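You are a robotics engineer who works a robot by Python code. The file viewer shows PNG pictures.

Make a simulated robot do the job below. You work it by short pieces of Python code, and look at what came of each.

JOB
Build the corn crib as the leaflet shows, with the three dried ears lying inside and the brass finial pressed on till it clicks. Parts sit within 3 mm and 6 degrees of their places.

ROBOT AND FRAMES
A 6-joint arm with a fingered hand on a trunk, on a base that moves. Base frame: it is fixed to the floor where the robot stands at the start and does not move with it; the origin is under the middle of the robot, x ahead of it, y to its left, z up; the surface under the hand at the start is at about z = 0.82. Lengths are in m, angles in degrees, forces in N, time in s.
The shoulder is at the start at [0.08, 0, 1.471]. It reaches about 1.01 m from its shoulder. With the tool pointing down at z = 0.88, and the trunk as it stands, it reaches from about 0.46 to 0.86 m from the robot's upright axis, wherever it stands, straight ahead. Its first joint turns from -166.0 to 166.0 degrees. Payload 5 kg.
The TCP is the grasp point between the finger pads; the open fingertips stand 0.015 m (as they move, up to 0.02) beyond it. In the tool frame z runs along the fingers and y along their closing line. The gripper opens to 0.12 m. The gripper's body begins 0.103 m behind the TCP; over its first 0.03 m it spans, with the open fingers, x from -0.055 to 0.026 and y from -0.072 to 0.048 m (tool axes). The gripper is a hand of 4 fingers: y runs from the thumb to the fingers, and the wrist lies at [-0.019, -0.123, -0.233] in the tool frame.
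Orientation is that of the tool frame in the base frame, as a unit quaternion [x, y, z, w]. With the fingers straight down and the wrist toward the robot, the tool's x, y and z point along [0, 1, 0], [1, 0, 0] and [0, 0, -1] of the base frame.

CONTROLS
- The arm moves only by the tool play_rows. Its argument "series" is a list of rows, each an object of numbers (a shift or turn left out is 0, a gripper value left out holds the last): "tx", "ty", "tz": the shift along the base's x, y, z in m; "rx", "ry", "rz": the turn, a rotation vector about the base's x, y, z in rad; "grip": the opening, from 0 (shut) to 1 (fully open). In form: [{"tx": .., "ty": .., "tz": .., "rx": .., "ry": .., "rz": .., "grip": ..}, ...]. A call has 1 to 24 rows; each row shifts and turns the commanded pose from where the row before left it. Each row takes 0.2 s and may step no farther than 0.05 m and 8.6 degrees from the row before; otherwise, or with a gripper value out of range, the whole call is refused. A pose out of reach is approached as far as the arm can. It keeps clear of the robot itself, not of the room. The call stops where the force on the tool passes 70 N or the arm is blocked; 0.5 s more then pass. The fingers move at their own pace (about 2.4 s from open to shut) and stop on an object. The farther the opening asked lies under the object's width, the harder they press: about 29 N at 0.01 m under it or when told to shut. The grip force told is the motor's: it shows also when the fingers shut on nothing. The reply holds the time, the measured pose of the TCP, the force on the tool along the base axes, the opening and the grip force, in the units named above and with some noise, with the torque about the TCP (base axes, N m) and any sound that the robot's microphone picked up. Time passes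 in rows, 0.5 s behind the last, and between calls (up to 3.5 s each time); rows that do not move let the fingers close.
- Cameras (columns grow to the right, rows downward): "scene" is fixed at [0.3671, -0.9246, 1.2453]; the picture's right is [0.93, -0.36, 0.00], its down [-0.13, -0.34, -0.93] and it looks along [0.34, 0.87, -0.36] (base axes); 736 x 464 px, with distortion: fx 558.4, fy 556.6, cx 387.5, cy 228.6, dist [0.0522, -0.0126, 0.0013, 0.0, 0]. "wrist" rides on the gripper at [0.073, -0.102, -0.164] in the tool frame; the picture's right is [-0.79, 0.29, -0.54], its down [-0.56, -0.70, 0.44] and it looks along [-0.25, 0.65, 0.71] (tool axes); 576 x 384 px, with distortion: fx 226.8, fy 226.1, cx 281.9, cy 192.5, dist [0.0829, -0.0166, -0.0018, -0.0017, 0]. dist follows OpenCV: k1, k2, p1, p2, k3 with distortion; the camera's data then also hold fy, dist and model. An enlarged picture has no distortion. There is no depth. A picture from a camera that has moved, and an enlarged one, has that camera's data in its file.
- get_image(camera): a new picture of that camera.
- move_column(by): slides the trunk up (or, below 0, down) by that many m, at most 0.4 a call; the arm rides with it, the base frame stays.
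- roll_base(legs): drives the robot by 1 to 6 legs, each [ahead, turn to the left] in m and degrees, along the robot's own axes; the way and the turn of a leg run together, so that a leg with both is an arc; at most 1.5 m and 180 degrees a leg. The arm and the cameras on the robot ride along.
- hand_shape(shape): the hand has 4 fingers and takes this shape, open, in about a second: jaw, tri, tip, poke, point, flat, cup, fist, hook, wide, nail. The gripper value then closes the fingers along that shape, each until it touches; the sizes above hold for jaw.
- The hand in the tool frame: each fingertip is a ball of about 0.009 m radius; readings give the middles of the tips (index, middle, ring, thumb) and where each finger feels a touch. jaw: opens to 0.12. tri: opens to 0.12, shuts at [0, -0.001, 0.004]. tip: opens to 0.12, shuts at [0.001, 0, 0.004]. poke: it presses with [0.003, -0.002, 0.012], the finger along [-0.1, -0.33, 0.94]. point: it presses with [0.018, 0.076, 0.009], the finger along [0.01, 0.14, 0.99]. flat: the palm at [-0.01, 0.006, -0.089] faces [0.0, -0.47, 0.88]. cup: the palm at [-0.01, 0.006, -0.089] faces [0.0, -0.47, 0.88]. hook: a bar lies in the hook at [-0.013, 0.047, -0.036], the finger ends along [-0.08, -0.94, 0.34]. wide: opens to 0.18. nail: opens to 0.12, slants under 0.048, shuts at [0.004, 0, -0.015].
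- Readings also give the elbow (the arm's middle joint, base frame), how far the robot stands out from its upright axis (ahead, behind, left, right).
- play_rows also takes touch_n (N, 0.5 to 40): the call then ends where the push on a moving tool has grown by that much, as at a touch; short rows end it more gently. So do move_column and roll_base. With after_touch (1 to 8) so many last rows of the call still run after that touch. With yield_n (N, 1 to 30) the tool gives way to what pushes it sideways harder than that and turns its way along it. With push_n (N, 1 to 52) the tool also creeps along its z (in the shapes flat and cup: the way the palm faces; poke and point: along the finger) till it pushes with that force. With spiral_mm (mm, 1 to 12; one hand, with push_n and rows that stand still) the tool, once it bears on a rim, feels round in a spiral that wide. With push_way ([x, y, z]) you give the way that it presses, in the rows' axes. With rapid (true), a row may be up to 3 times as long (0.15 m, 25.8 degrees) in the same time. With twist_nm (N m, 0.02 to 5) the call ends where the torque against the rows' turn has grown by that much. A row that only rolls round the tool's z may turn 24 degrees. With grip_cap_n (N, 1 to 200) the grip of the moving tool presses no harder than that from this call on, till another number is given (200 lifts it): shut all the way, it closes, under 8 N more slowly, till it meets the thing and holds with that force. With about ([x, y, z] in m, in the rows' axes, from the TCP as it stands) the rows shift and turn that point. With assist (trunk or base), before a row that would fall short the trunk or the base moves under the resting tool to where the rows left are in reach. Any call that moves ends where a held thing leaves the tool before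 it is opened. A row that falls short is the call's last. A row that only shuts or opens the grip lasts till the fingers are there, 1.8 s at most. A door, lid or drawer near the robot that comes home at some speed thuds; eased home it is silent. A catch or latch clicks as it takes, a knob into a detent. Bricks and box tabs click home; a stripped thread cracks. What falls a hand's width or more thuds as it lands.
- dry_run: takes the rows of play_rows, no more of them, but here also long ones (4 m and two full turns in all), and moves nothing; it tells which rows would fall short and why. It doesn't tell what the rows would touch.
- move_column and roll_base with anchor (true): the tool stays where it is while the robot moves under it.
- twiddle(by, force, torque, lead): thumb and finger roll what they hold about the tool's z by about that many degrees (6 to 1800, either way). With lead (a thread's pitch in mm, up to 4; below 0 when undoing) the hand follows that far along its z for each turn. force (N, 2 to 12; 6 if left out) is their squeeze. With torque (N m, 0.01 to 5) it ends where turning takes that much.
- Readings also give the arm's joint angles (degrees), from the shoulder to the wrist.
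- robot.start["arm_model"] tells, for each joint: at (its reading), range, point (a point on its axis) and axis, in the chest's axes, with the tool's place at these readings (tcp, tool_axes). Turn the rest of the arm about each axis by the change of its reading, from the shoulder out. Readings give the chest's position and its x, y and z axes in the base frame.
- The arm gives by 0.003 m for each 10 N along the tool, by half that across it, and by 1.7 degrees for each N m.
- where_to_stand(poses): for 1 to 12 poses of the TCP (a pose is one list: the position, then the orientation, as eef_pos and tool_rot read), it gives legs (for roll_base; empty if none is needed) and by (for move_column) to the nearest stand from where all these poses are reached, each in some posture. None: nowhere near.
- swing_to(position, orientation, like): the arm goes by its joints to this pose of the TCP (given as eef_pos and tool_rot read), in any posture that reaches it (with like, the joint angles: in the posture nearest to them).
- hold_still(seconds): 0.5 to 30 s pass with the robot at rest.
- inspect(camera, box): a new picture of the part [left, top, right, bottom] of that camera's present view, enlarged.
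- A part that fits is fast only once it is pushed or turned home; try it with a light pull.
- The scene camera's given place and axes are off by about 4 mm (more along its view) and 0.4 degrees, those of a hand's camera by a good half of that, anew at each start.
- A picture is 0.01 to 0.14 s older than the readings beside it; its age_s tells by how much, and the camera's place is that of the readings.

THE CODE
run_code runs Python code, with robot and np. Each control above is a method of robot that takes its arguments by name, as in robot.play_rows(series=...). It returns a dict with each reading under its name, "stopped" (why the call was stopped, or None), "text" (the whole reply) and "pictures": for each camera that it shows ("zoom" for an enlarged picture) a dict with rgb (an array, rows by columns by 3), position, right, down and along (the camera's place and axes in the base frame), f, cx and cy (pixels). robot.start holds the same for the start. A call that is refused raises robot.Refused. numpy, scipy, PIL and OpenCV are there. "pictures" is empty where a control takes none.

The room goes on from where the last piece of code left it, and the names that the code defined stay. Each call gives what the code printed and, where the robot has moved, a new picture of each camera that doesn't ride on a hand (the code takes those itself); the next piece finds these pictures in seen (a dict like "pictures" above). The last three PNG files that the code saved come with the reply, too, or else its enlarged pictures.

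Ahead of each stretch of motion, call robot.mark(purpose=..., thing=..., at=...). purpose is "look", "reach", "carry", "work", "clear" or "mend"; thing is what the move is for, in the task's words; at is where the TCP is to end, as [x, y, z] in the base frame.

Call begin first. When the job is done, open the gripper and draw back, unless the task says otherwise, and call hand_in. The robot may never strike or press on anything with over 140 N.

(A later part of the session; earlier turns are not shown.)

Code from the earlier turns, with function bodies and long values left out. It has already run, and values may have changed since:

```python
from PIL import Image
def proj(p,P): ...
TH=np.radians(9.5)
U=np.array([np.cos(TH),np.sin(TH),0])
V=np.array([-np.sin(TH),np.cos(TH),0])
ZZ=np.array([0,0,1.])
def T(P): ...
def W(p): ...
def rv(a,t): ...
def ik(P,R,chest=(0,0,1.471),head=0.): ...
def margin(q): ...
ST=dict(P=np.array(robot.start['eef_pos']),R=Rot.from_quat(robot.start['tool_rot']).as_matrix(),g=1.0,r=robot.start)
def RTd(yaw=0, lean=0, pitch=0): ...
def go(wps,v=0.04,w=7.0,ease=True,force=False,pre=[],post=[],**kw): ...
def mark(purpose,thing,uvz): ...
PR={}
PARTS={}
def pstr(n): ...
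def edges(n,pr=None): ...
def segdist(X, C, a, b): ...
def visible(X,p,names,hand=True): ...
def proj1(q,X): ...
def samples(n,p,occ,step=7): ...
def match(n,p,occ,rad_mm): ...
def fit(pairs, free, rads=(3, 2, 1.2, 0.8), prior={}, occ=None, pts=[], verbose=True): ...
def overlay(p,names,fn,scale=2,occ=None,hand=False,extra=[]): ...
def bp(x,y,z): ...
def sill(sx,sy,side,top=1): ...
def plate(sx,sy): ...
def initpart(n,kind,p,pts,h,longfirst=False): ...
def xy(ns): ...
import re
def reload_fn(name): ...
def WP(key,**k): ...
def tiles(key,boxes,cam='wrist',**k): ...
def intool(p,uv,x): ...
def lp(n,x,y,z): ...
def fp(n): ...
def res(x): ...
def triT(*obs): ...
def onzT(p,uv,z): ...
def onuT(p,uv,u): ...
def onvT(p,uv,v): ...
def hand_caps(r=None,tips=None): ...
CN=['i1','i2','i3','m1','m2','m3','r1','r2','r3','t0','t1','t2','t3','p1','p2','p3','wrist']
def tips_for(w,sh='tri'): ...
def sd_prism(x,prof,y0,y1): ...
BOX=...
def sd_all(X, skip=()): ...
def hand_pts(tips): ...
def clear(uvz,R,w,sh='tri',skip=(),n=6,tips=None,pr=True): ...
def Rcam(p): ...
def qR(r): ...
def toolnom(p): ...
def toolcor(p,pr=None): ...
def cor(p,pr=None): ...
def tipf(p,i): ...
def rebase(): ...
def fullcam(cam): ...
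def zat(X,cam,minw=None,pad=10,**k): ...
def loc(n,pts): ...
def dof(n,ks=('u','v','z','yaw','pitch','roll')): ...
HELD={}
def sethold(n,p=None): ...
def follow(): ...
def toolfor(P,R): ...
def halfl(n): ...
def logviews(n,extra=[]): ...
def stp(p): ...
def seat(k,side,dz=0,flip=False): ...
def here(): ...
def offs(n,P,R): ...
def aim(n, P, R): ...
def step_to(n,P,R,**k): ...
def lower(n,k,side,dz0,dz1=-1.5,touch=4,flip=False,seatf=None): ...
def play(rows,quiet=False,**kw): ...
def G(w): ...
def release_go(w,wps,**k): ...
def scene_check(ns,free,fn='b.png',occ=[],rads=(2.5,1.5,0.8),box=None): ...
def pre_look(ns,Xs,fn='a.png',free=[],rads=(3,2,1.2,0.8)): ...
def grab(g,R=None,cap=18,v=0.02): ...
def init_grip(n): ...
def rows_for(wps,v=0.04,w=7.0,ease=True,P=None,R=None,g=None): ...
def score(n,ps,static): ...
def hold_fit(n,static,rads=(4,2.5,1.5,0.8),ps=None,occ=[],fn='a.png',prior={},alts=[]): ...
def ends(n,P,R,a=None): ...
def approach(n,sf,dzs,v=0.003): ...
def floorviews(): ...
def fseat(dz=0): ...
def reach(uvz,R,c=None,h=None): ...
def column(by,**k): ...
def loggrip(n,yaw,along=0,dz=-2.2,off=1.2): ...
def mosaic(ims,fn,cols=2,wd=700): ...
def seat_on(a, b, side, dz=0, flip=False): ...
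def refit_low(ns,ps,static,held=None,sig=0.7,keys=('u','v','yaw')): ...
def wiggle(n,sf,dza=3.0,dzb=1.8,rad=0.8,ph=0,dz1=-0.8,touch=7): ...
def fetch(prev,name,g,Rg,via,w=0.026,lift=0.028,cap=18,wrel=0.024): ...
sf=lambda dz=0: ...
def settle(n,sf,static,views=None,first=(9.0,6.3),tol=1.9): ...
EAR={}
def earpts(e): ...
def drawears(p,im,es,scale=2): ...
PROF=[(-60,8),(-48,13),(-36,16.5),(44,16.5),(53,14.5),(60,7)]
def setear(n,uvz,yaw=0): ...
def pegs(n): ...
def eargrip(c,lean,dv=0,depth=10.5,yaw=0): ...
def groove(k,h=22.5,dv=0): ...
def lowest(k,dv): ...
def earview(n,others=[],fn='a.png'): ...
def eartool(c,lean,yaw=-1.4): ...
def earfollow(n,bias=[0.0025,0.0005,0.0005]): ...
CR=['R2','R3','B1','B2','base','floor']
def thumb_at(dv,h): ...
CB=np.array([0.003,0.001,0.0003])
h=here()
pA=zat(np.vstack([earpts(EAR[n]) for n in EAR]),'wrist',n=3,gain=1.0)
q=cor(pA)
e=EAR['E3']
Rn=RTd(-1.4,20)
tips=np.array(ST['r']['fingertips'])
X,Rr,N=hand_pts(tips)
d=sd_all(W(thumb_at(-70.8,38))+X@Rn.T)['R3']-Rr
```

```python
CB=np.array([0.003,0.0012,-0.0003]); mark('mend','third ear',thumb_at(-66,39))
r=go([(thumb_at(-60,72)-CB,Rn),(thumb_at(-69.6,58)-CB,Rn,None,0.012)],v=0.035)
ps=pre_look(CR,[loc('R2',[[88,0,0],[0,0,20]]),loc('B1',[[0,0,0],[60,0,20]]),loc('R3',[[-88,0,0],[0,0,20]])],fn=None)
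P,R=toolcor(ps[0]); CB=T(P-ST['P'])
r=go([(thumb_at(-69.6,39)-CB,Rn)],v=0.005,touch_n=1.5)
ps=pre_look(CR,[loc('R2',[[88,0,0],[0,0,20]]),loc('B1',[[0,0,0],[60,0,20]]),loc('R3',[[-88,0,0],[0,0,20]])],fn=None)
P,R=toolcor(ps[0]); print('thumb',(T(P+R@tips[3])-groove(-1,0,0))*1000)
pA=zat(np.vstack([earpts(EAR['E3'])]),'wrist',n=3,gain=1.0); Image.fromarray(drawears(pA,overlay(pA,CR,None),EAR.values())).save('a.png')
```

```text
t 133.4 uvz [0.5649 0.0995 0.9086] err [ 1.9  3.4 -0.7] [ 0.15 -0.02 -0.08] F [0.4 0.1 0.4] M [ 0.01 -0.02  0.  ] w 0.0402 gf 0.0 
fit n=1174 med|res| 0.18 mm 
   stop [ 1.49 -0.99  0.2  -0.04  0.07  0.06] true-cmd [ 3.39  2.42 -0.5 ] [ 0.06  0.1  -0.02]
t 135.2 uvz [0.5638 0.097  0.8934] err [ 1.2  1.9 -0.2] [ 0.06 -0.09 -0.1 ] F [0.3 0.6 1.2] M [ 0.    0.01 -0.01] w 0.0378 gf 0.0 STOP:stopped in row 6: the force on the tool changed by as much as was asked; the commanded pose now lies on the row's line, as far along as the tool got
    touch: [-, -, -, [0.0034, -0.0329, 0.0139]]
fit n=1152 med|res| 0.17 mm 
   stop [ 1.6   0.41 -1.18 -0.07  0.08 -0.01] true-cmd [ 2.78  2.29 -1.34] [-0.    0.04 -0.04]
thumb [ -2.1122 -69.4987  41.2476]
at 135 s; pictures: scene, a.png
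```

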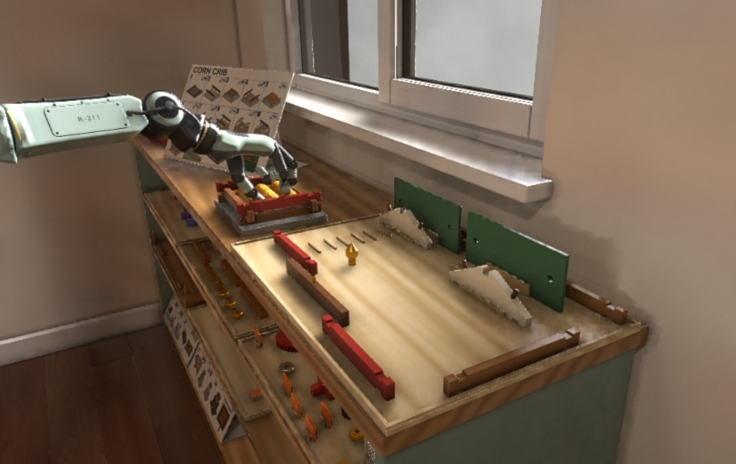

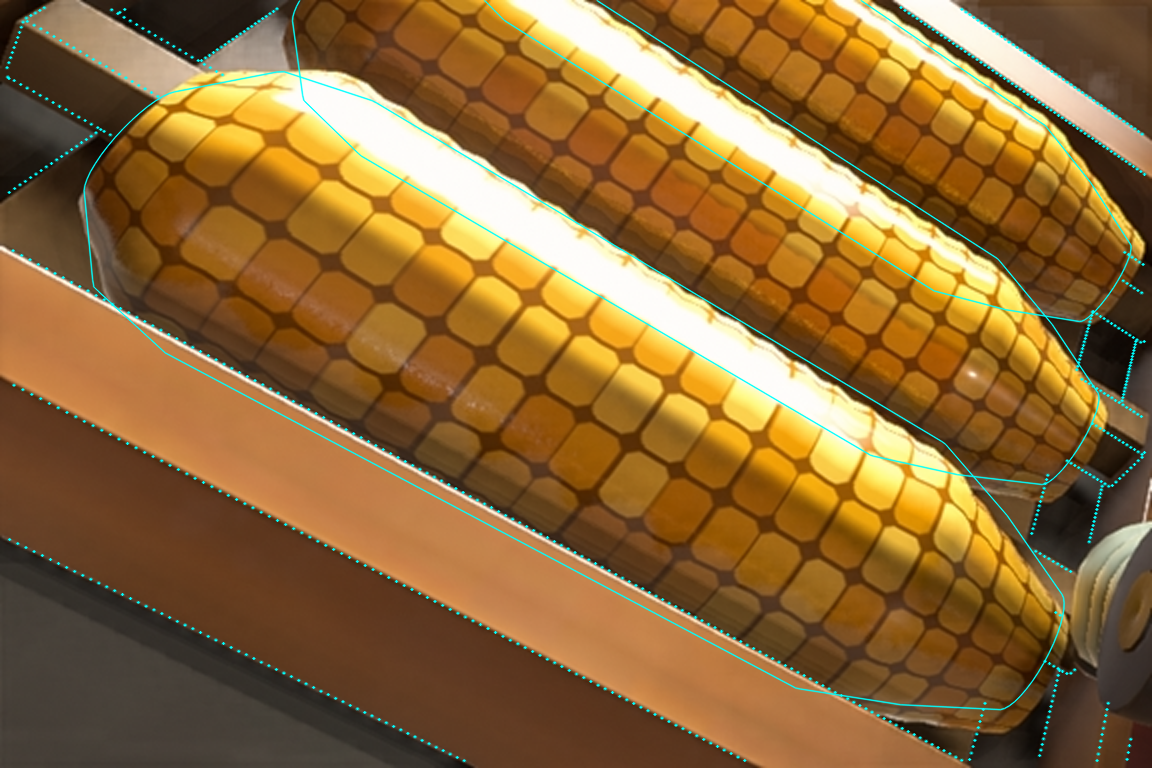

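```python
h=here(); r=go([(h+[0.0001,0.0042,0.0003],None)],v=0.0014,ease=False,touch_n=6)
ps=pre_look(CR,[loc('R2',[[88,0,0],[0,0,20]]),loc('B1',[[0,0,0],[60,0,20]]),loc('R3',[[-88,0,0],[0,0,20]])],fn=None)
setear('E3',groove(-1,24,0)*1000,-1.4)
pA=zat(np.vstack([earpts(EAR['E3'])]),'wrist',n=3,gain=1.0); Image.fromarray(drawears(pA,overlay(pA,CR,None),EAR.values())).save('a.png')
q=cor(pA); e=EAR['E3']; X=e['P']+e['R'][:,0]*0.06; print(proj(q,X+V*0.001)[0]-proj(q,X)[0])
```

```text
t 136.3 uvz [0.5646 0.1002 0.8938] err [ 1.8  0.9 -0.1] [-0.04 -0.    0.05] F [ 1.1 -2.4  1.7] M [-0.02  0.04  0.03] w 0.0395 gf 0.0 
    touch: [-, -, -, [0.0029, -0.0336, 0.0145]]
fit n=1142 med|res| 0.18 mm 
   stop [ 1.61  0.06 -1.11 -0.12  0.08 -0.03] true-cmd [ 3.43  0.96 -1.17] [-0.1   0.13 -0.02]
[-9.3137 -5.0602]
at 136 s; pictures: scene, a.png
```

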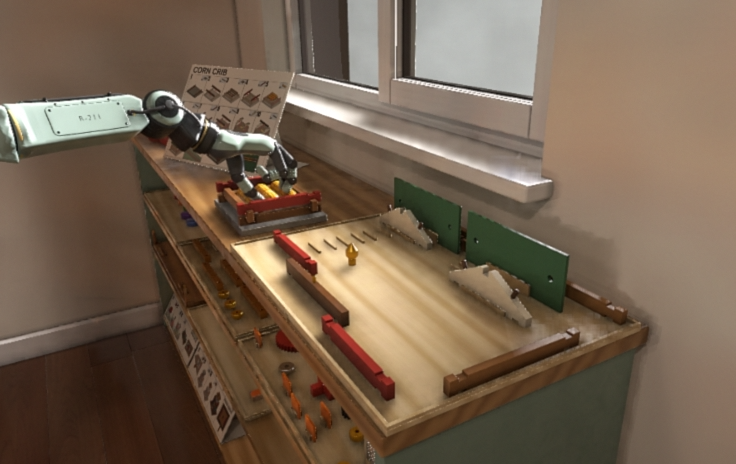

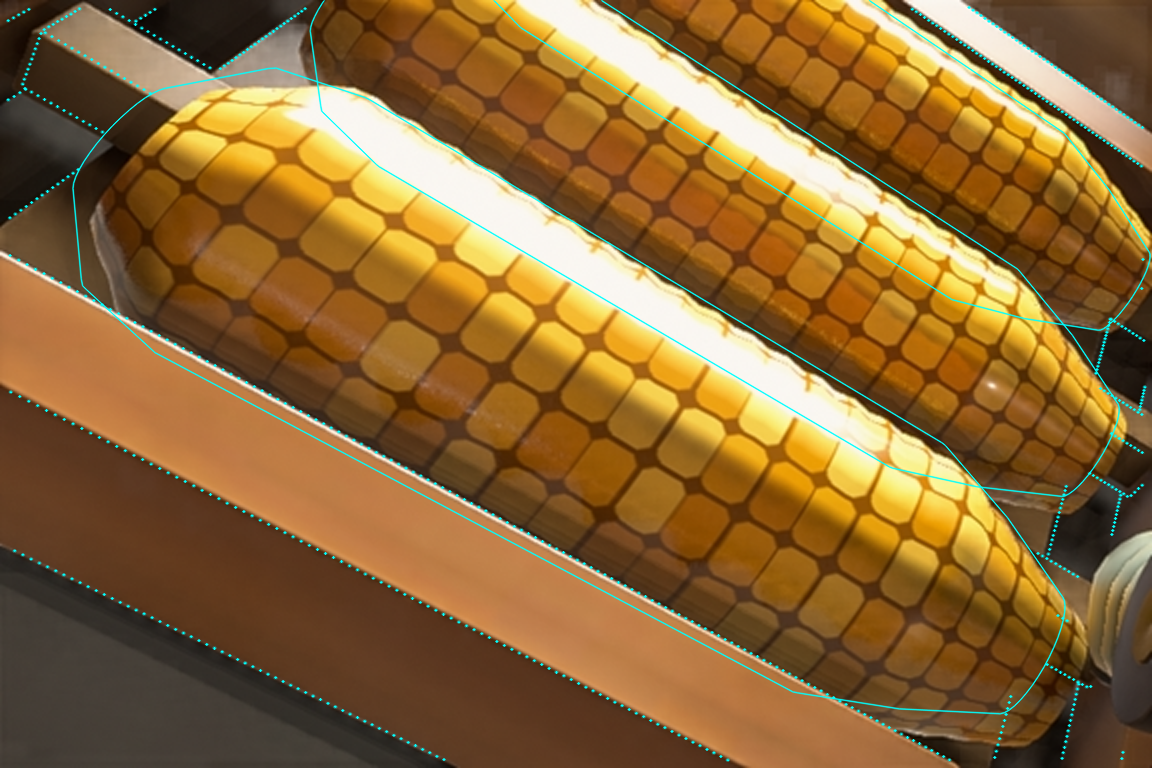

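```python
h=here(); r=go([(h+[0,0.0008,0.003],None,None,0.001),(h+[0,0,0.012],None,None,0.005),(h+[0,0,0.042],None)],v=0.02,ease=False)
ps=pre_look(CR,[loc('R2',[[88,0,0],[0,0,20]]),loc('B1',[[0,0,0],[60,0,20]]),loc('R3',[[-88,0,0],[0,0,20]])],fn=None)
pA=zat(np.vstack([earpts(EAR[n]) for n in EAR]),'wrist',n=3,gain=1.0); Image.fromarray(drawears(pA,overlay(pA,CR,None),EAR.values())).save('a.png')
q=cor(pA); e=EAR['E3']; X=e['P']+e['R'][:,0]*0.06; print(proj(q,X+V*0.001)[0]-proj(q,X)[0])
```

```text
t 138.1 uvz [0.5633 0.101  0.9329] err [ 0.5  1.7 -3. ] [ 0.06 -0.09 -0.1 ] F [-0.  -0.3 -0.1] M [0.   0.01 0.02] w 0.0385 gf 0.1 
fit n=1320 med|res| 0.16 mm 
   stop [ 1.49 -0.96  0.71 -0.04  0.05  0.07] true-cmd [ 2.03  0.77 -2.25] [-0.    0.03  0.01]
[-6.6765 -3.3049]
at 138 s; pictures: scene, a.png
```

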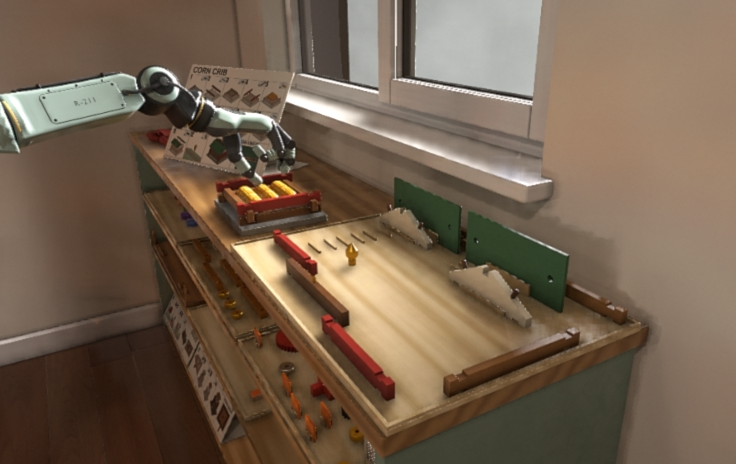

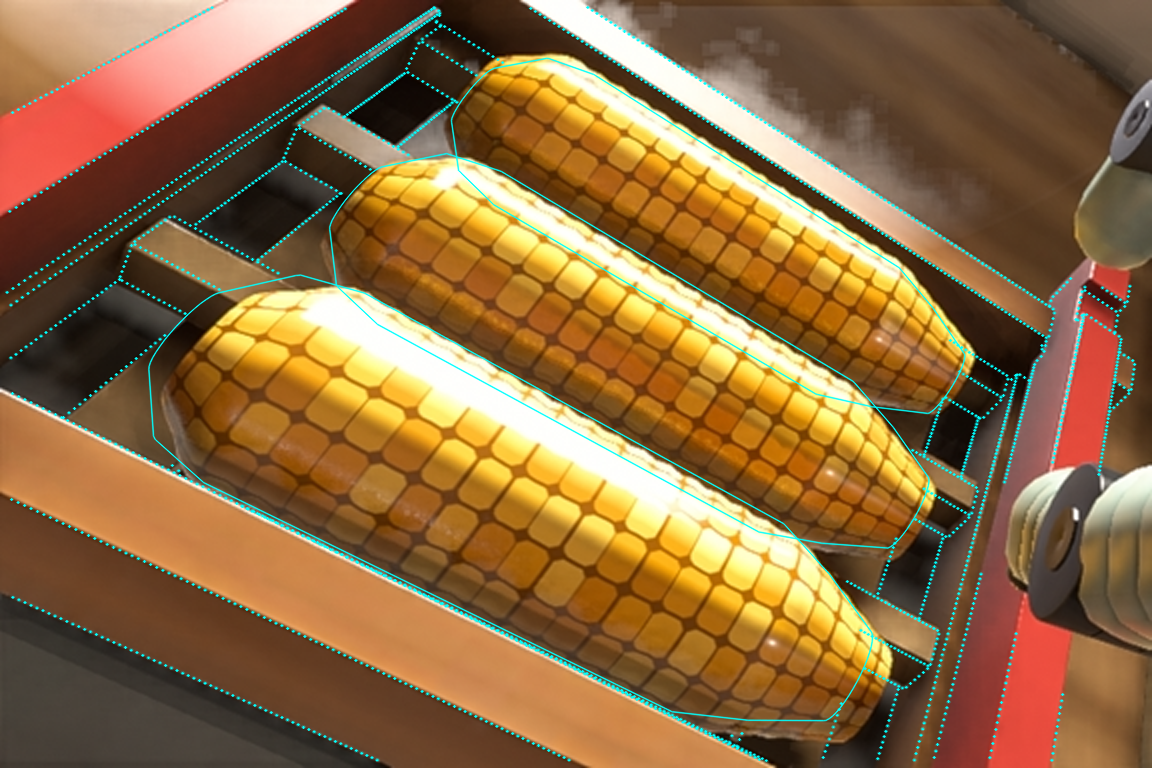

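```python
mark('mend','third ear',thumb_at(-65,37)); CB=np.array([0.0028,0.0018,-0.0008])
r=go([(thumb_at(-71,52)-CB,Rn,None,0.015),(thumb_at(-71,36)-CB,Rn,None,0.004)],touch_n=1.8)
def thumb_look():
    ps=pre_look(CR,[loc('R2',[[88,0,0],[0,0,20]]),loc('B1',[[0,0,0],[60,0,20]]),loc('R3',[[-88,0,0],[0,0,20]])],fn=None)
    P,R=toolcor(ps[0]); print('thumb',(T(P+R@np.array(ST['r']['fingertips'][3]))-groove(-1,0,0))*1000)
    pA=zat(np.vstack([earpts(EAR['E3'])]),'wrist',n=3,gain=1.0); return drawears(pA,overlay(pA,CR,None),EAR.values())
i1=thumb_look()
h=here(); r=go([(h+[0.0001,0.0065,0.0003],None)],v=0.0016,ease=False,touch_n=7)
i2=thumb_look(); Image.fromarray(i1).save('a.png'); Image.fromarray(i2).save('b.png')
```

```text
t 140.9 uvz [0.5634 0.096  0.89  ] err [ 0.2  1.9 -0. ] [-0.02 -0.16 -0.11] F [-0.7  0.8  0.5] M [-0.01 -0.06 -0.08] w 0.0376 gf 0.0 STOP:stopped in row 8: the force on the tool changed by as much as was asked; the commanded pose now lies on the row's line, as far along as the tool got
    touch: [-, [-0.0084, 0.0256, 0.0151], -, [-0.0068, -0.0319, 0.0041]]
fit n=1124 med|res| 0.16 mm 
   stop [ 3.24  0.   -0.9  -0.01  0.05  0.01] true-cmd [ 3.47  1.92 -0.91] [ 0.03 -0.06 -0.07]
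thumb [  0.1943 -71.1561  37.9458]
t 142.2 uvz [0.5649 0.1026 0.8904] err [1.6 2.  0.1] [-0.04 -0.    0.05] F [-0.5 -0.5  0. ] M [-0.04  0.01  0.01] w 0.0376 gf 0.1 
    touch: [-, -, -, [0.0037, -0.0358, 0.0133]]
fit n=1115 med|res| 0.17 mm 
   stop [ 1.83 -0.75 -0.21 -0.09  0.07  0.02] true-cmd [ 3.46  1.21 -0.11] [-0.07  0.06  0.  ]
thumb [ -0.6687 -66.1938  38.6592]
at 142 s; pictures: scene, a.png, b.png
```

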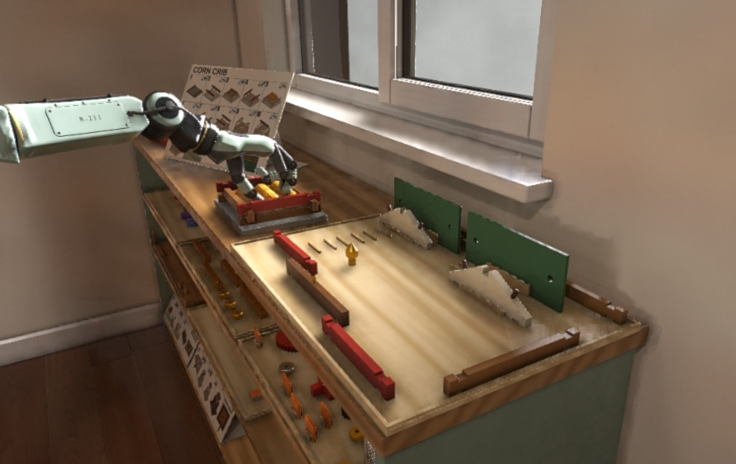

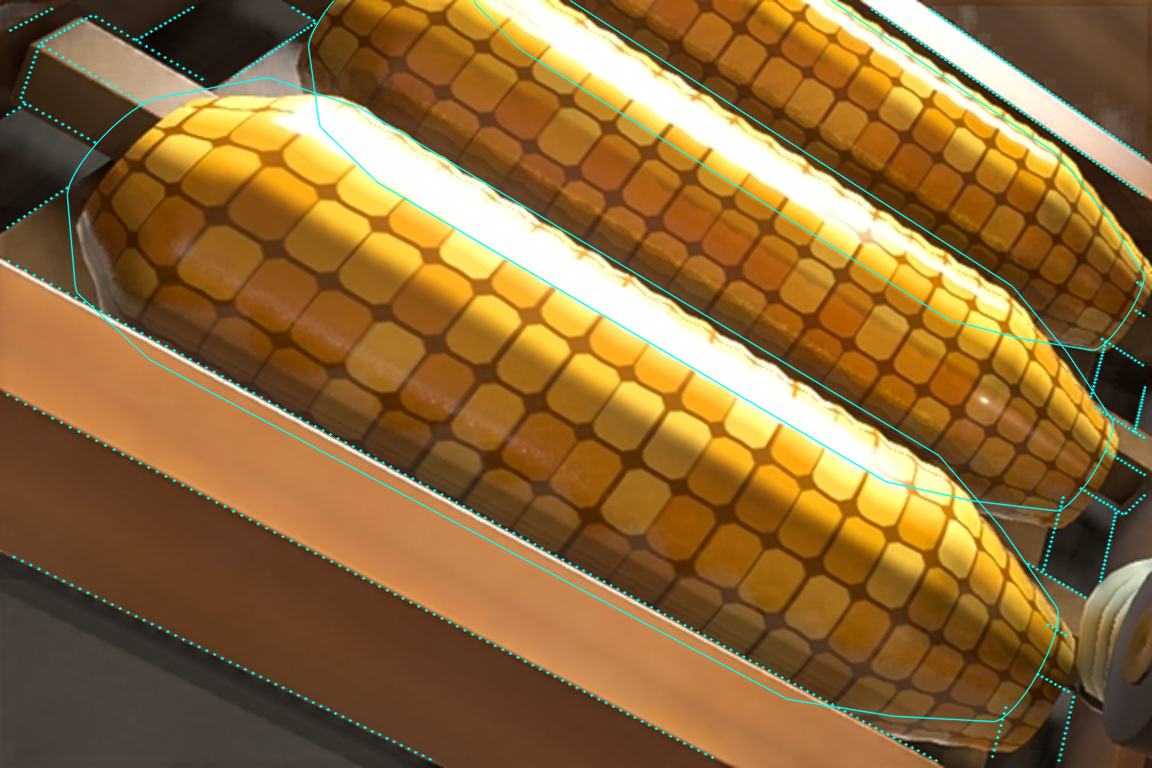

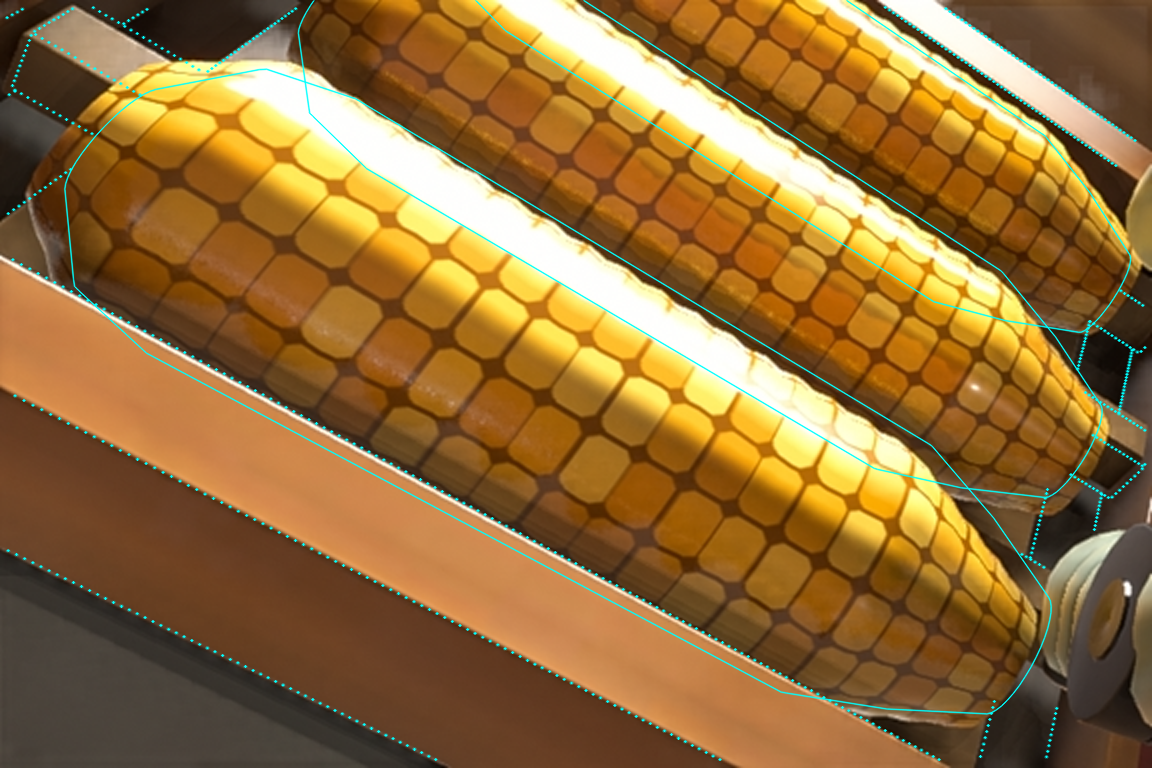

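```python
h=here(); mark('clear','third ear',h+[0,-0.003,0.05])
r=go([(h+[0,-0.0028,0.001],None,None,0.003),(h+[0,-0.0028,0.015],None,None,0.008),(h+[0,-0.003,0.055],None)],v=0.02,ease=False)
ps=pre_look(CR,[loc('R2',[[88,0,0],[0,0,20]]),loc('B1',[[0,0,0],[60,0,20]]),loc('R3',[[-88,0,0],[0,0,20]]),loc('R3',[[88,0,0],[0,0,20]])],fn=None)
ps.append(zat(np.vstack([np.vstack(edges(n)) for n in CR]),'scene',pad=6)); refit_low(['B1','B2','R2','R3','floor'],ps,['base'])
setear('E3',groove(-1,24,1.5)*1000,-1.4)
pA=zat(np.vstack([earpts(EAR[n]) for n in EAR]),'wrist',n=3,gain=1.0); Image.fromarray(drawears(pA,overlay(pA,CR,None),EAR.values())).save('a.png')
```

```text
t 143.9 uvz [0.5645 0.0996 0.9472] err [1.2 2.  1.9] [-0.01 -0.01 -0.11] F [ 0.  -0.4  0.8] M [-0.03  0.   -0.01] w 0.0374 gf 0.0 
fit n=1668 med|res| 0.15 mm 
   stop [ 1.52 -0.26 -0.64 -0.01  0.02  0.04] true-cmd [2.75 1.73 1.26] [-0.01  0.08 -0.05]
   B1 u 510.55 v 168.56 z 848.08 yaw 88.50 pitch -0.07 roll 0.00
   B2 u 647.11 v 164.96 z 847.87 yaw 88.48 pitch -0.07 roll 0.00
   R2 u 580.62 v 251.72 z 861.76 yaw -1.82 pitch -0.06 roll -0.38
   R3 u 576.02 v 81.39 z 861.96 yaw -1.50 pitch -0.07 roll 0.03
   floor u 578.61 v 167.52 z 837.73 yaw 89.13 pitch 0.00 roll 0.00
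at 144 s; pictures: scene, a.png
```

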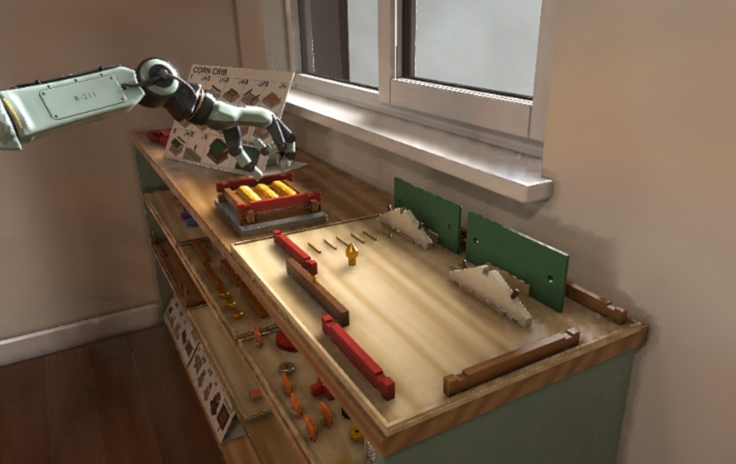

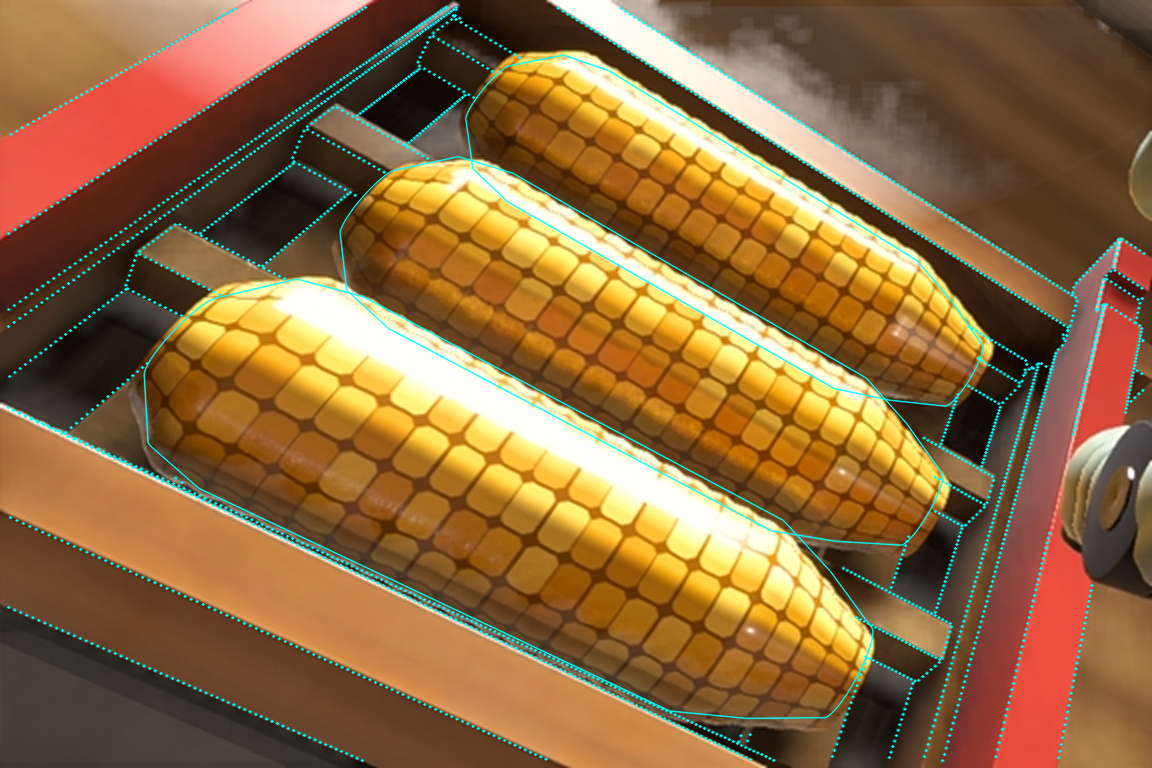

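```python
def Rlp(lean=0,pitch=0,yaw=0):
    # hand down with y along +u; lean about the tool's x, then swung about u so that the hand comes from -v (pitch>0)
    return rv(ZZ,np.radians(yaw))@rv(U,np.radians(pitch))@RTd(0,lean)
print(T(Rlp(0,90)[:,2]),T(Rlp(20,0)[:,2]))
SL=np.arctan2(40,75)
def Rz_(y,z):
    y=W(y);z=W(z); y=y/np.linalg.norm(y); z=z/np.linalg.norm(z); return np.c_[np.cross(y,z),y,z]
sn,cs=np.sin(SL),np.cos(SL)
POSES=dict(B3=([.639,-.551,.847],RTd(-90)),B3up=([.639,-.5,.92],RTd(-90)),B4=([.840,-.508,.849],RTd(0,23)),B4up=([.82,-.53,.96],RTd(0,23)),R4=([.476,-.437,.847],RTd(0)),R4up=([.476,-.42,.92],RTd(0)),R1=([.533,-.095,.847],RTd(0)),
 brF=([.647,.165,.90],RTd(0)),brN=([.511,.169,.93],RTd(0)),redF=([.581,.252,.91],RTd(88.5)),redN=([.577,.082,.93],RTd(88.5)),gabF=([.581,.252,.96],RTd(88.5)),gabN=([.617,.082,.97],RTd(88.5)),
 P2T=([.790,-.42,.913],RTd(0)),P2T2=([.790,-.555,.92],RTd(0)),P1d=([.791,-.228,.872],Rlp(4,52)),P1d2=([.791,-.11,.885],Rlp(4,52)),B5=([.8136,-.30,.849],RTd(0,23)),B5up=([.80,-.29,.875],RTd(0,40)),B6=([.842,-.164,.845],Rlp(15,45)),
 G2=([.721,-.402,.865],RTd(0,8)),G1=([.758,-.15,.86],RTd(0,5)),ridge=([.503,-.22,.85],RTd(0)),ridgeP=([.579,.2,.99],RTd(0)),fin=([.606,-.179,.853],RTd(0)),finP=([.579,.167,1.02],RTd(0)),
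 P1E=([.791,-.119,.895],Rlp(0,82)),backE=([.626,.06,.97],Rz_([-sn,0,-cs],[0,1,0])),frontV=([.487,.17,.94],Rz_([sn,0,-cs],[cs,0,sn])),frontE=([.532,.06,.97],Rz_([sn,0,-cs],[0,1,0])))
def stand_eval(u0,v0,hd,czs=np.arange(1.16,1.565,0.04),pr=False):
    b=W([u0,v0,0]); worst=99; H=np.degrees(TH)+hd; tab={}
    for n,(p_,R) in POSES.items():
        ms=[]
        for cz in czs:
            s=ik(W(p_),R,(b[0],b[1],cz),H)
            ms.append(min(margin(s[0]),s[0][1]+25,(s[0][3]-15)) if s else -99)
        tab[n]=ms; worst=min(worst,max(ms))
        if pr: print('%7s'%n,np.round(ms).astype(int))
    return worst,tab
for u0 in (0.0,0.04,0.08):
    print(u0,[(v0,int(stand_eval(u0,v0,0)[0])) for v0 in (-0.15,-0.2,-0.25,-0.3,-0.35)])
print(np.arange(1.16,1.565,0.04)); stand_eval(0.05,-0.25,0,pr=True);
```

```text
[-0.  1. -0.] [ 0.342  -0.     -0.9397]
0.0 [(-0.15, 15), (-0.2, 17), (-0.25, 17), (-0.3, 17), (-0.35, 14)]
0.04 [(-0.15, 13), (-0.2, 11), (-0.25, 11), (-0.3, 12), (-0.35, 9)]
0.08 [(-0.15, 8), (-0.2, 5), (-0.25, 5), (-0.3, 6), (-0.35, 5)]
[1.16 1.2  1.24 1.28 1.32 1.36 1.4  1.44 1.48 1.52 1.56]
     B3 [-3  1  6 10 15 20 25 30 36 42 36]
   B3up [-13  -9  -5  -1   3   7  12  17  22  27  33]
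     B4 [ 45  50  55  56  55  50  42  32  16 -99 -99]
   B4up [32 36 40 45 49 54 55 54 50 42 32]
     R4 [-11  -3   4  11  16  18  16  15  14  14  15]
   R4up [-24 -17 -10  -2   6  11  16  16  14  13  13]
     R1 [-8  0  8 13 17 19 17 16 15 15 16]
    brF [ 5  9 13 18 23 28 33 39 44 48 38]
    brN [-10  -6  -2   3   8  13  18  23  29  34  39]
   redF [ 8 11 15 20 24 29 34 40 44 35 23]
   redN [-9 -6 -2  3  7 12 17 22 27 32 38]
   gabF [ 4  7 10 14 19 23 28 33 38 44 38]
   gabN [-9 -6 -3  1  5  9 14 19 23 29 34]
    P2T [10 15 19 24 29 35 40 46 52 47 38]
   P2T2 [16 19 23 28 33 38 43 44 36 26  7]
    P1d [ 31  34  38  42  45  49  47  37  23 -99 -99]
   P1d2 [ 35  39  44  48  47  46  46  47  37  22 -99]
     B5 [39 42 45 43 41 40 40 40 42 40 25]
   B5up [32 35 36 34 33 32 32 33 35 30  8]
     B6 [ 48  51  50  49  48  48  44  33  15 -99 -99]
     G2 [15 20 26 32 37 40 39 38 38 38 40]
     G1 [15 20 26 32 38 43 42 41 41 42 44]
  ridge [-11  -3   0   4   9  10   8   7   7   7   8]
 ridgeP [-7 -4  0  3  8 12 17 22 27 32 38]
    fin [-4  4 11 18 24 25 23 22 22 22 23]
   finP [-12  -9  -5  -2   3   7  12  17  22  27  33]
    P1E [ 47  48  50  50  45  35  20 -99 -99 -99 -99]
  backE [-5 -4 -2  0  3  5  8 12 15 19 24]
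 frontV [ 30  31  33  34  35  35  36  38  38  21 -99]
 frontE [ 9 12 15 18 22 22 20 19 19 19 20]
at 144 s; pictures: none, as the robot has not moved
```

```python
names=[k for k,v in globals().items() if callable(v) and getattr(v,'__module__',None) in (None,'__main__','builtins') and not k.startswith('_')]
print(names)
r=robot.get_image(camera='scene')
from PIL import Image
Image.fromarray(r['pictures']['scene']['rgb']).resize((1472,928),Image.LANCZOS).save('s.png')
```

```text
['save', 'zoom', 'zstack', 'Z', 'ray', 'onz', 'onplane', 'proj', 'tri', 'pr', 'height', 'T', 'W', 'planeof', 'rv', 'fk_chain', 'wrap', 'sub1', 'ik', 'margin', 'Rdown', 'onu', 'onv', 'rpose', 'RTd', 'show', 'rows_for', 'chest', 'check', 'play', 'go', 'mark', 'shape', 'wpic', 'ZZp', 'intool', 'cor', 'logprof', 'boxprof', 'prisms', 'addpart', 'ppose', 'setpose', 'pstr', 'edges', 'inpoly', 'segdist', 'hand_caps', 'visible', 'proj1', 'samples', 'match', 'fit', 'overlay', 'bp', 'sill', 'plate', 'tipf', 'res', 'initpart', 'xy', 'reload_fn', 'WP', 'tiles', 'stp', 'lp', 'fp', 'triT', 'onzT', 'onuT', 'onvT', 'tips_for', 'sd_prism', 'sd_all', 'hand_pts', 'clear', 'Rcam', 'qR', 'toolnom', 'toolcor', 'rebase', 'fullcam', 'zat', 'loc', 'dof', 'sethold', 'follow', 'toolfor', 'mosaic', 'halfl', 'logviews', 'hold_fit', 'seat', 'here', 'offs', 'aim', 'step_to', 'lower', 'G', 'release_go', 'scene_check', 'pre_look', 'grab', 'init_grip', 'score', 'ends', 'approach', 'sf', 'floorviews', 'fseat', 'reach', 'column', 'loggrip', 'seat_on', 'refit_low', 'settle', 'wiggle', 'fetch', 'earpts', 'drawears', 'setear', 'pegs', 'eargrip', 'groove', 'lowest', 'earview', 'eartool', 'earfollow', 'thumb_at', 'thumb_look', 'Rlp', 'Rz_', 'stand_eval']
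at 144 s; pictures: s.png
```

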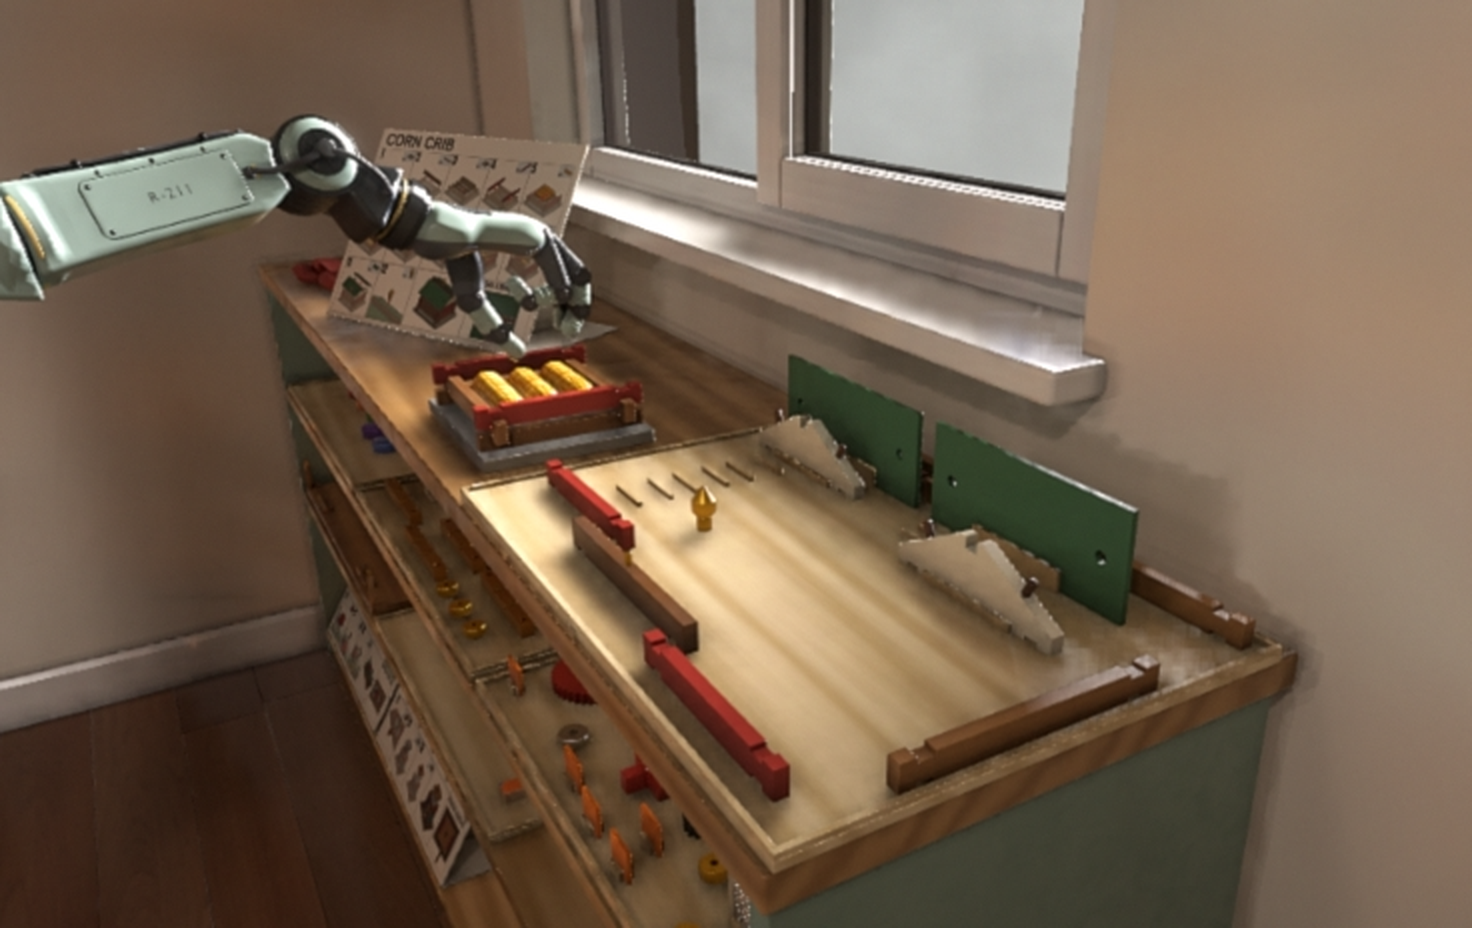

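```python
print({k:round(float(v),2) for k,v in PR.items() if not re.match(r'^(w|p|t)\d',k) and not k.startswith('c_')}.__repr__()[:7000])
print(PARTS)
print(BOX)
print(CR, HELD)
for n,(p_,R) in POSES.items(): print(n,np.round(p_,4),'y',np.round(T(R[:,1]),2),'z',np.round(T(R[:,2]),2))
print(ST['r']['text'])
```

```text
13_1': -0.52, 'st13_2': 0.9, 'st13_3': 0.03, 'st13_4': 0.05, 'st13_5': -0.11, 'st14_0': 2.05, 'st14_1': -0.84, 'st14_2': 0.68, 'st14_3': 0.04, 'st14_4': -0.02, 'st14_5': 0.02, 'st15_0': 2.17, 'st15_1': 0.9, 'st15_2': -0.68, 'st15_3': 0.04, 'st15_4': -0.03, 'st15_5': 0.02, 'st16_0': 1.74, 'st16_1': 0.37, 'st16_2': -0.02, 'st16_3': 0.03, 'st16_4': -0.04, 'st16_5': 0.02, 'st18_0': -1.16, 'st18_1': -0.67, 'st18_2': -0.18, 'st18_3': 0.13, 'st18_4': 0.0, 'st18_5': -0.03, 'st20_0': 0.39, 'st20_1': 0.19, 'st20_2': -0.2, 'st20_3': 0.16, 'st20_4': -0.08, 'st20_5': -0.08, 'st21_0': 2.67, 'st21_1': 0.51, 'st21_2': -0.11, 'st21_3': 0.09, 'st21_4': 0.09, 'st21_5': 0.01, 'st22_0': 2.39, 'st22_1': -0.25, 'st22_2': -0.18, 'st22_3': 0.07, 'st22_4': 0.05, 'st22_5': 0.01, 'st23_0': 2.46, 'st23_1': 0.45, 'st23_2': 0.15, 'st23_3': 0.14, 'st23_4': 0.08, 'st23_5': -0.07, 'st26_0': 0.73, 'st26_1': 0.29, 'st26_2': 0.32, 'st26_3': -0.02, 'st26_4': 0.05, 'st26_5': -0.08, 'st27_0': -0.15, 'st27_1': 0.22, 'st27_2': -0.64, 'st27_3': 0.01, 'st27_4': -0.01, 'st27_5': -0.08, 'st28_0': 1.45, 'st28_1': 0.83, 'st28_2': -0.05, 'st28_3': 0.05, 'st28_4': 0.02, 'st28_5': -0.06, 'st29_0': -0.01, 'st29_1': 0.39, 'st29_2': 1.35, 'st29_3': 0.05, 'st29_4': 0.05, 'st29_5': 0.02, 'st30_0': 1.54, 'st30_1': 0.83, 'st30_2': 0.7, 'st30_3': 0.09, 'st30_4': 0.06, 'st30_5': -0.0, 'st31_0': 1.78, 'st31_1': 0.91, 'st31_2': 0.29, 'st31_3': 0.11, 'st31_4': 0.01, 'st31_5': 0.02, 'st32_0': 3.04, 'st32_1': 1.43, 'st32_2':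 1.03, 'st32_3': 0.14, 'st32_4': -0.02, 'st32_5': -0.02, 'st33_0': 3.31, 'st33_1': 0.82, 'st33_2': 1.19, 'st33_3': 0.03, 'st33_4': -0.0, 'st33_5': -0.02, 'st35_0': -1.36, 'st35_1': -1.98, 'st35_2': 0.9, 'st35_3': 0.02, 'st35_4': 0.02, 'st35_5': -0.01, 'st36_0': 0.27, 'st36_1': 0.71, 'st36_2': -0.45, 'st36_3': 0.03, 'st36_4': 0.05, 'st36_5': 0.06, 'st37_0': 0.59, 'st37_1': -0.62, 'st37_2': -0.31, 'st37_3': 0.02, 'st37_4': 0.1, 'st37_5': 0.04, 'st38_0': 1.23, 'st38_1': -0.99, 'st38_2': 0.5, 'st38_3': 0.02, 'st38_4': 0.08, 'st38_5': 0.05, 'st39_0': 2.17, 'st39_1': -1.45, 'st39_2': 0.59, 'st39_3': -0.0, 'st39_4': 0.1, 'st39_5': 0.07, 'st41_0': 1.7, 'st41_1': -1.72, 'st41_2': -0.22, 'st41_3': 0.11, 'st41_4': 0.07, 'st41_5': 0.01, 'st43_0': 1.59, 'st43_1': -0.6, 'st43_2': -0.5, 'st43_3': -0.08, 'st43_4': 0.19, 'st43_5': 0.08, 'st51_0': 0.42, 'st51_1': -0.89, 'st51_2': -0.12, 'st51_3': 0.03, 'st51_4': 0.04, 'st51_5': -0.06, 'st57_0': 0.68, 'st57_1': 1.47, 'st57_2': -0.3, 'st57_3': -0.03, 'st57_4': 0.03, 'st57_5': 0.12, 'st59_0': 2.08, 'st59_1': -0.19, 'st59_2': 0.52, 'st59_3': 0.06, 'st59_4': 0.11, 'st59_5': 0.06, 'st60_0': 1.0, 'st60_1': -0.53, 'st60_2': 0.15, 'st60_3': -0.01, 'st60_4': 0.09, 'st60_5': 0.06, 'st61_0': 1.49, 'st61_1': -0.99, 'st61_2': 0.2, 'st61_3': -0.04, 'st61_4': 0.07, 'st61_5': 0.06, 'st62_0': 1.6, 'st62_1': 0.41, 'st62_2': -1.18, 'st62_3': -0.07, 'st62_4': 0.08, 'st62_5': -0.01, 'st63_0': 1.61, 'st63_1': 0.06, 'st63_2': -1.11, 'st63_3': -0.12, 'st63_4': 0.08, 'st63_5': -0.03, 'st64_0': 1.49, 'st64_1': -0.96, 'st64_2': 0.71, 'st64_3': -0.04, 'st64_4': 0.05, 'st64_5': 0.07, 'st65_0': 3.24, 'st65_1': 0.0, 'st65_2': -0.9, 'st65_3': -0.01, 'st65_4': 0.05, 'st65_5': 0.01, 'st66_0': 1.83, 'st66_1': -0.75, 'st66_2': -0.21, 'st66_3': -0.09, 'st66_4': 0.07, 'st66_5':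 0.02, 'st67_0': 1.69, 'st67_1': -0.37, 'st67_2': -0.42, 'st67_3': 0.04, 'st67_4': 0.1, 'st67_5': 0.03}
{'base': {'kind': 'base', 'ontray': False}, 'B1': {'kind': 'B', 'ontray': False}, 'R1': {'kind': 'R', 'ontray': True}, 'B2': {'kind': 'B', 'ontray': False}, 'R2': {'kind': 'R', 'ontray': False}, 'R3': {'kind': 'R', 'ontray': False}, 'R4': {'kind': 'R', 'ontray': True}, 'B3': {'kind': 'B', 'ontray': True}, 'ridge': {'kind': 'ridge', 'ontray': True}, 'floor': {'kind': 'floor', 'ontray': False}, 'P2': {'kind': 'board', 'ontray': True}, 'P1': {'kind': 'board', 'ontray': True}, 'G2': {'kind': 'gable', 'ontray': True}, 'G1': {'kind': 'gable', 'ontray': True}, 'B4': {'kind': 'B', 'ontray': True}, 'B5': {'kind': 'B', 'ontray': True}, 'B6': {'kind': 'B', 'ontray': True}}
{'table': (441, 878, -571, 1100, 0, 823.5), 'trayf': (446, 857, -569, 9, 820, 827.5), 'rimF': (446, 451, -569, 9, 820, 834.5), 'rimB': (852, 858, -569, 9, 820, 834.5), 'rimR': (446, 858, -569, -564, 820, 834.5), 'rimL': (446, 858, 4, 10, 820, 834.5), 'wall': (889, 1000, -1500, 1500, 0, 2500), 'sill': (832, 900, -355, 1200, 950, 981), 'leaflet': (600, 830, 430, 850, 820, 1110), 'rP1a': (784.5, 788.5, -181, -79, 820, 847), 'rP1b': (796, 800, -181, -79, 820, 847), 'rP2a': (784.5, 788.5, -425, -323, 820, 847), 'rP2b': (796, 800, -425, -323, 820, 847), 'rG1a': (748.5, 752, -159, -59, 820, 834), 'rG1b': (765, 768.5, -159, -59, 820, 834), 'rG2a': (711.5, 715, -452, -352, 820, 834), 'rG2b': (728, 731.5, -452, -352, 820, 834), 'rXa': (742, 745.5, -379, -279, 820, 834), 'rXb': (759, 763, -379, -279, 820, 834), 'c0a': (574.5, 579.2, -108, -56, 820, 832.4), 'c0b': (607.2, 611.9000000000001, -108, -56, 820, 832.4), 'c1a': (633.5999999999999, 638.3, -108, -56, 820, 832.4), 'c1b': (666.3, 671.0, -108, -56, 820, 832.4), 'c2a':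 (692.5, 697.2, -108, -56, 820, 832.4), 'c2b': (725.2, 729.9000000000001, -108, -56, 820, 832.4)}
['R2', 'R3', 'B1', 'B2', 'base', 'floor'] {'n': 'R3', 'P': array([-0.0002, -0.0018,  0.0194]), 'R': array([[ 0.9999, -0.0022,  0.0127],
       [-0.0024, -0.9999,  0.0144],
       [ 0.0127, -0.0144, -0.9998]])}
B3 [ 0.639 -0.551  0.847] y [-0. -1.  0.] z [ 0.  0. -1.]
B3up [ 0.639 -0.5    0.92 ] y [-0. -1.  0.] z [ 0.  0. -1.]
B4 [ 0.84  -0.508  0.849] y [ 0.92 -0.    0.39] z [ 0.39 -0.   -0.92]
B4up [ 0.82 -0.53  0.96] y [ 0.92 -0.    0.39] z [ 0.39 -0.   -0.92]
R4 [ 0.476 -0.437  0.847] y [ 1. -0.  0.] z [ 0.  0. -1.]
R4up [ 0.476 -0.42   0.92 ] y [ 1. -0.  0.] z [ 0.  0. -1.]
R1 [ 0.533 -0.095  0.847] y [ 1. -0.  0.] z [ 0.  0. -1.]
brF [0.647 0.165 0.9  ] y [ 1. -0.  0.] z [ 0.  0. -1.]
brN [0.511 0.169 0.93 ] y [ 1. -0.  0.] z [ 0.  0. -1.]
redF [0.581 0.252 0.91 ] y [0.03 1.   0.  ] z [ 0.  0. -1.]
redN [0.577 0.082 0.93 ] y [0.03 1.   0.  ] z [ 0.  0. -1.]
gabF [0.581 0.252 0.96 ] y [0.03 1.   0.  ] z [ 0.  0. -1.]
gabN [0.617 0.082 0.97 ] y [0.03 1.   0.  ] z [ 0.  0. -1.]
P2T [ 0.79  -0.42   0.913] y [ 1. -0.  0.] z [ 0.  0. -1.]
P2T2 [ 0.79  -0.555  0.92 ] y [ 1. -0.  0.] z [ 0.  0. -1.]
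P1d [ 0.791 -0.228  0.872] y [ 1.   -0.05  0.04] z [ 0.07  0.79 -0.61]
P1d2 [ 0.791 -0.11   0.885] y [ 1.   -0.05  0.04] z [ 0.07  0.79 -0.61]
B5 [ 0.8136 -0.3     0.849 ] y [ 0.92 -0.    0.39] z [ 0.39 -0.   -0.92]
B5up [ 0.8   -0.29   0.875] y [ 0.77 -0.    0.64] z [ 0.64 -0.   -0.77]
B6 [ 0.842 -0.164  0.845] y [ 0.97 -0.18  0.18] z [ 0.26  0.68 -0.68]
G2 [ 0.721 -0.402  0.865] y [0.99 0.   0.14] z [ 0.14 -0.   -0.99]
G1 [ 0.758 -0.15   0.86 ] y [1.   0.   0.09] z [ 0.09 -0.   -1.  ]
ridge [ 0.503 -0.22   0.85 ] y [ 1. -0.  0.] z [ 0.  0. -1.]
ridgeP [0.579 0.2   0.99 ] y [ 1. -0.  0.] z [ 0.  0. -1.]
fin [ 0.606 -0.179  0.853] y [ 1. -0.  0.] z [ 0.  0. -1.]
finP [0.579 0.167 1.02 ] y [ 1. -0.  0.] z [ 0.  0. -1.]
P1E [ 0.791 -0.119  0.895] y [ 1. -0. -0.] z [-0.    0.99 -0.14]
backE [0.626 0.06  0.97 ] y [-0.47  0.   -0.88] z [-0.  1.  0.]
frontV [0.487 0.17  0.94 ] y [ 0.47 -0.   -0.88] z [ 0.88 -0.    0.47]
frontE [0.532 0.06  0.97 ] y [ 0.47 -0.   -0.88] z [-0.  1.  0.]
t: 143.9
eef_pos: [0.5403, 0.1914, 0.9472]
tool_rot: [0.646, 0.743, 0.131, 0.114]
contact_force: [0.1, -0.4, 0.8]
wrist_torque: [-0.03, 0.0, -0.01]
gripper_width: 0.0374
gripper_force: 0.0
shape: tri
fingertips: [[0.0128, 0.028, 0.005], [-0.0106, 0.0285, 0.0046], [-0.0337, -0.0083, -0.0656], [0.0004, -0.0287, 0.0042]]
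joint angles: [-28.2, -10.4, 0.0, 108.7, -23.8, -45.5, 28.5]
elbow: [0.0495, -0.0172, 1.1117]
joints allow a turn about the tool's z of: [120.0, -150.0]
trunk travel left (down, up): [-0.8, 0.04]
robot x, y, heading: [-0.0002, -0.0014, 0.0]
stands out: [0.601, 0.296, 0.338, 0.338]
chest position: [0.0006, -0.0004, 1.521]
chest axes: [[1.0, 0.0, 0.0], [0.0, 1.0, 0.0], [0.0, 0.0, 1.0]]
at 144 s; pictures: none, as the robot has not moved
```

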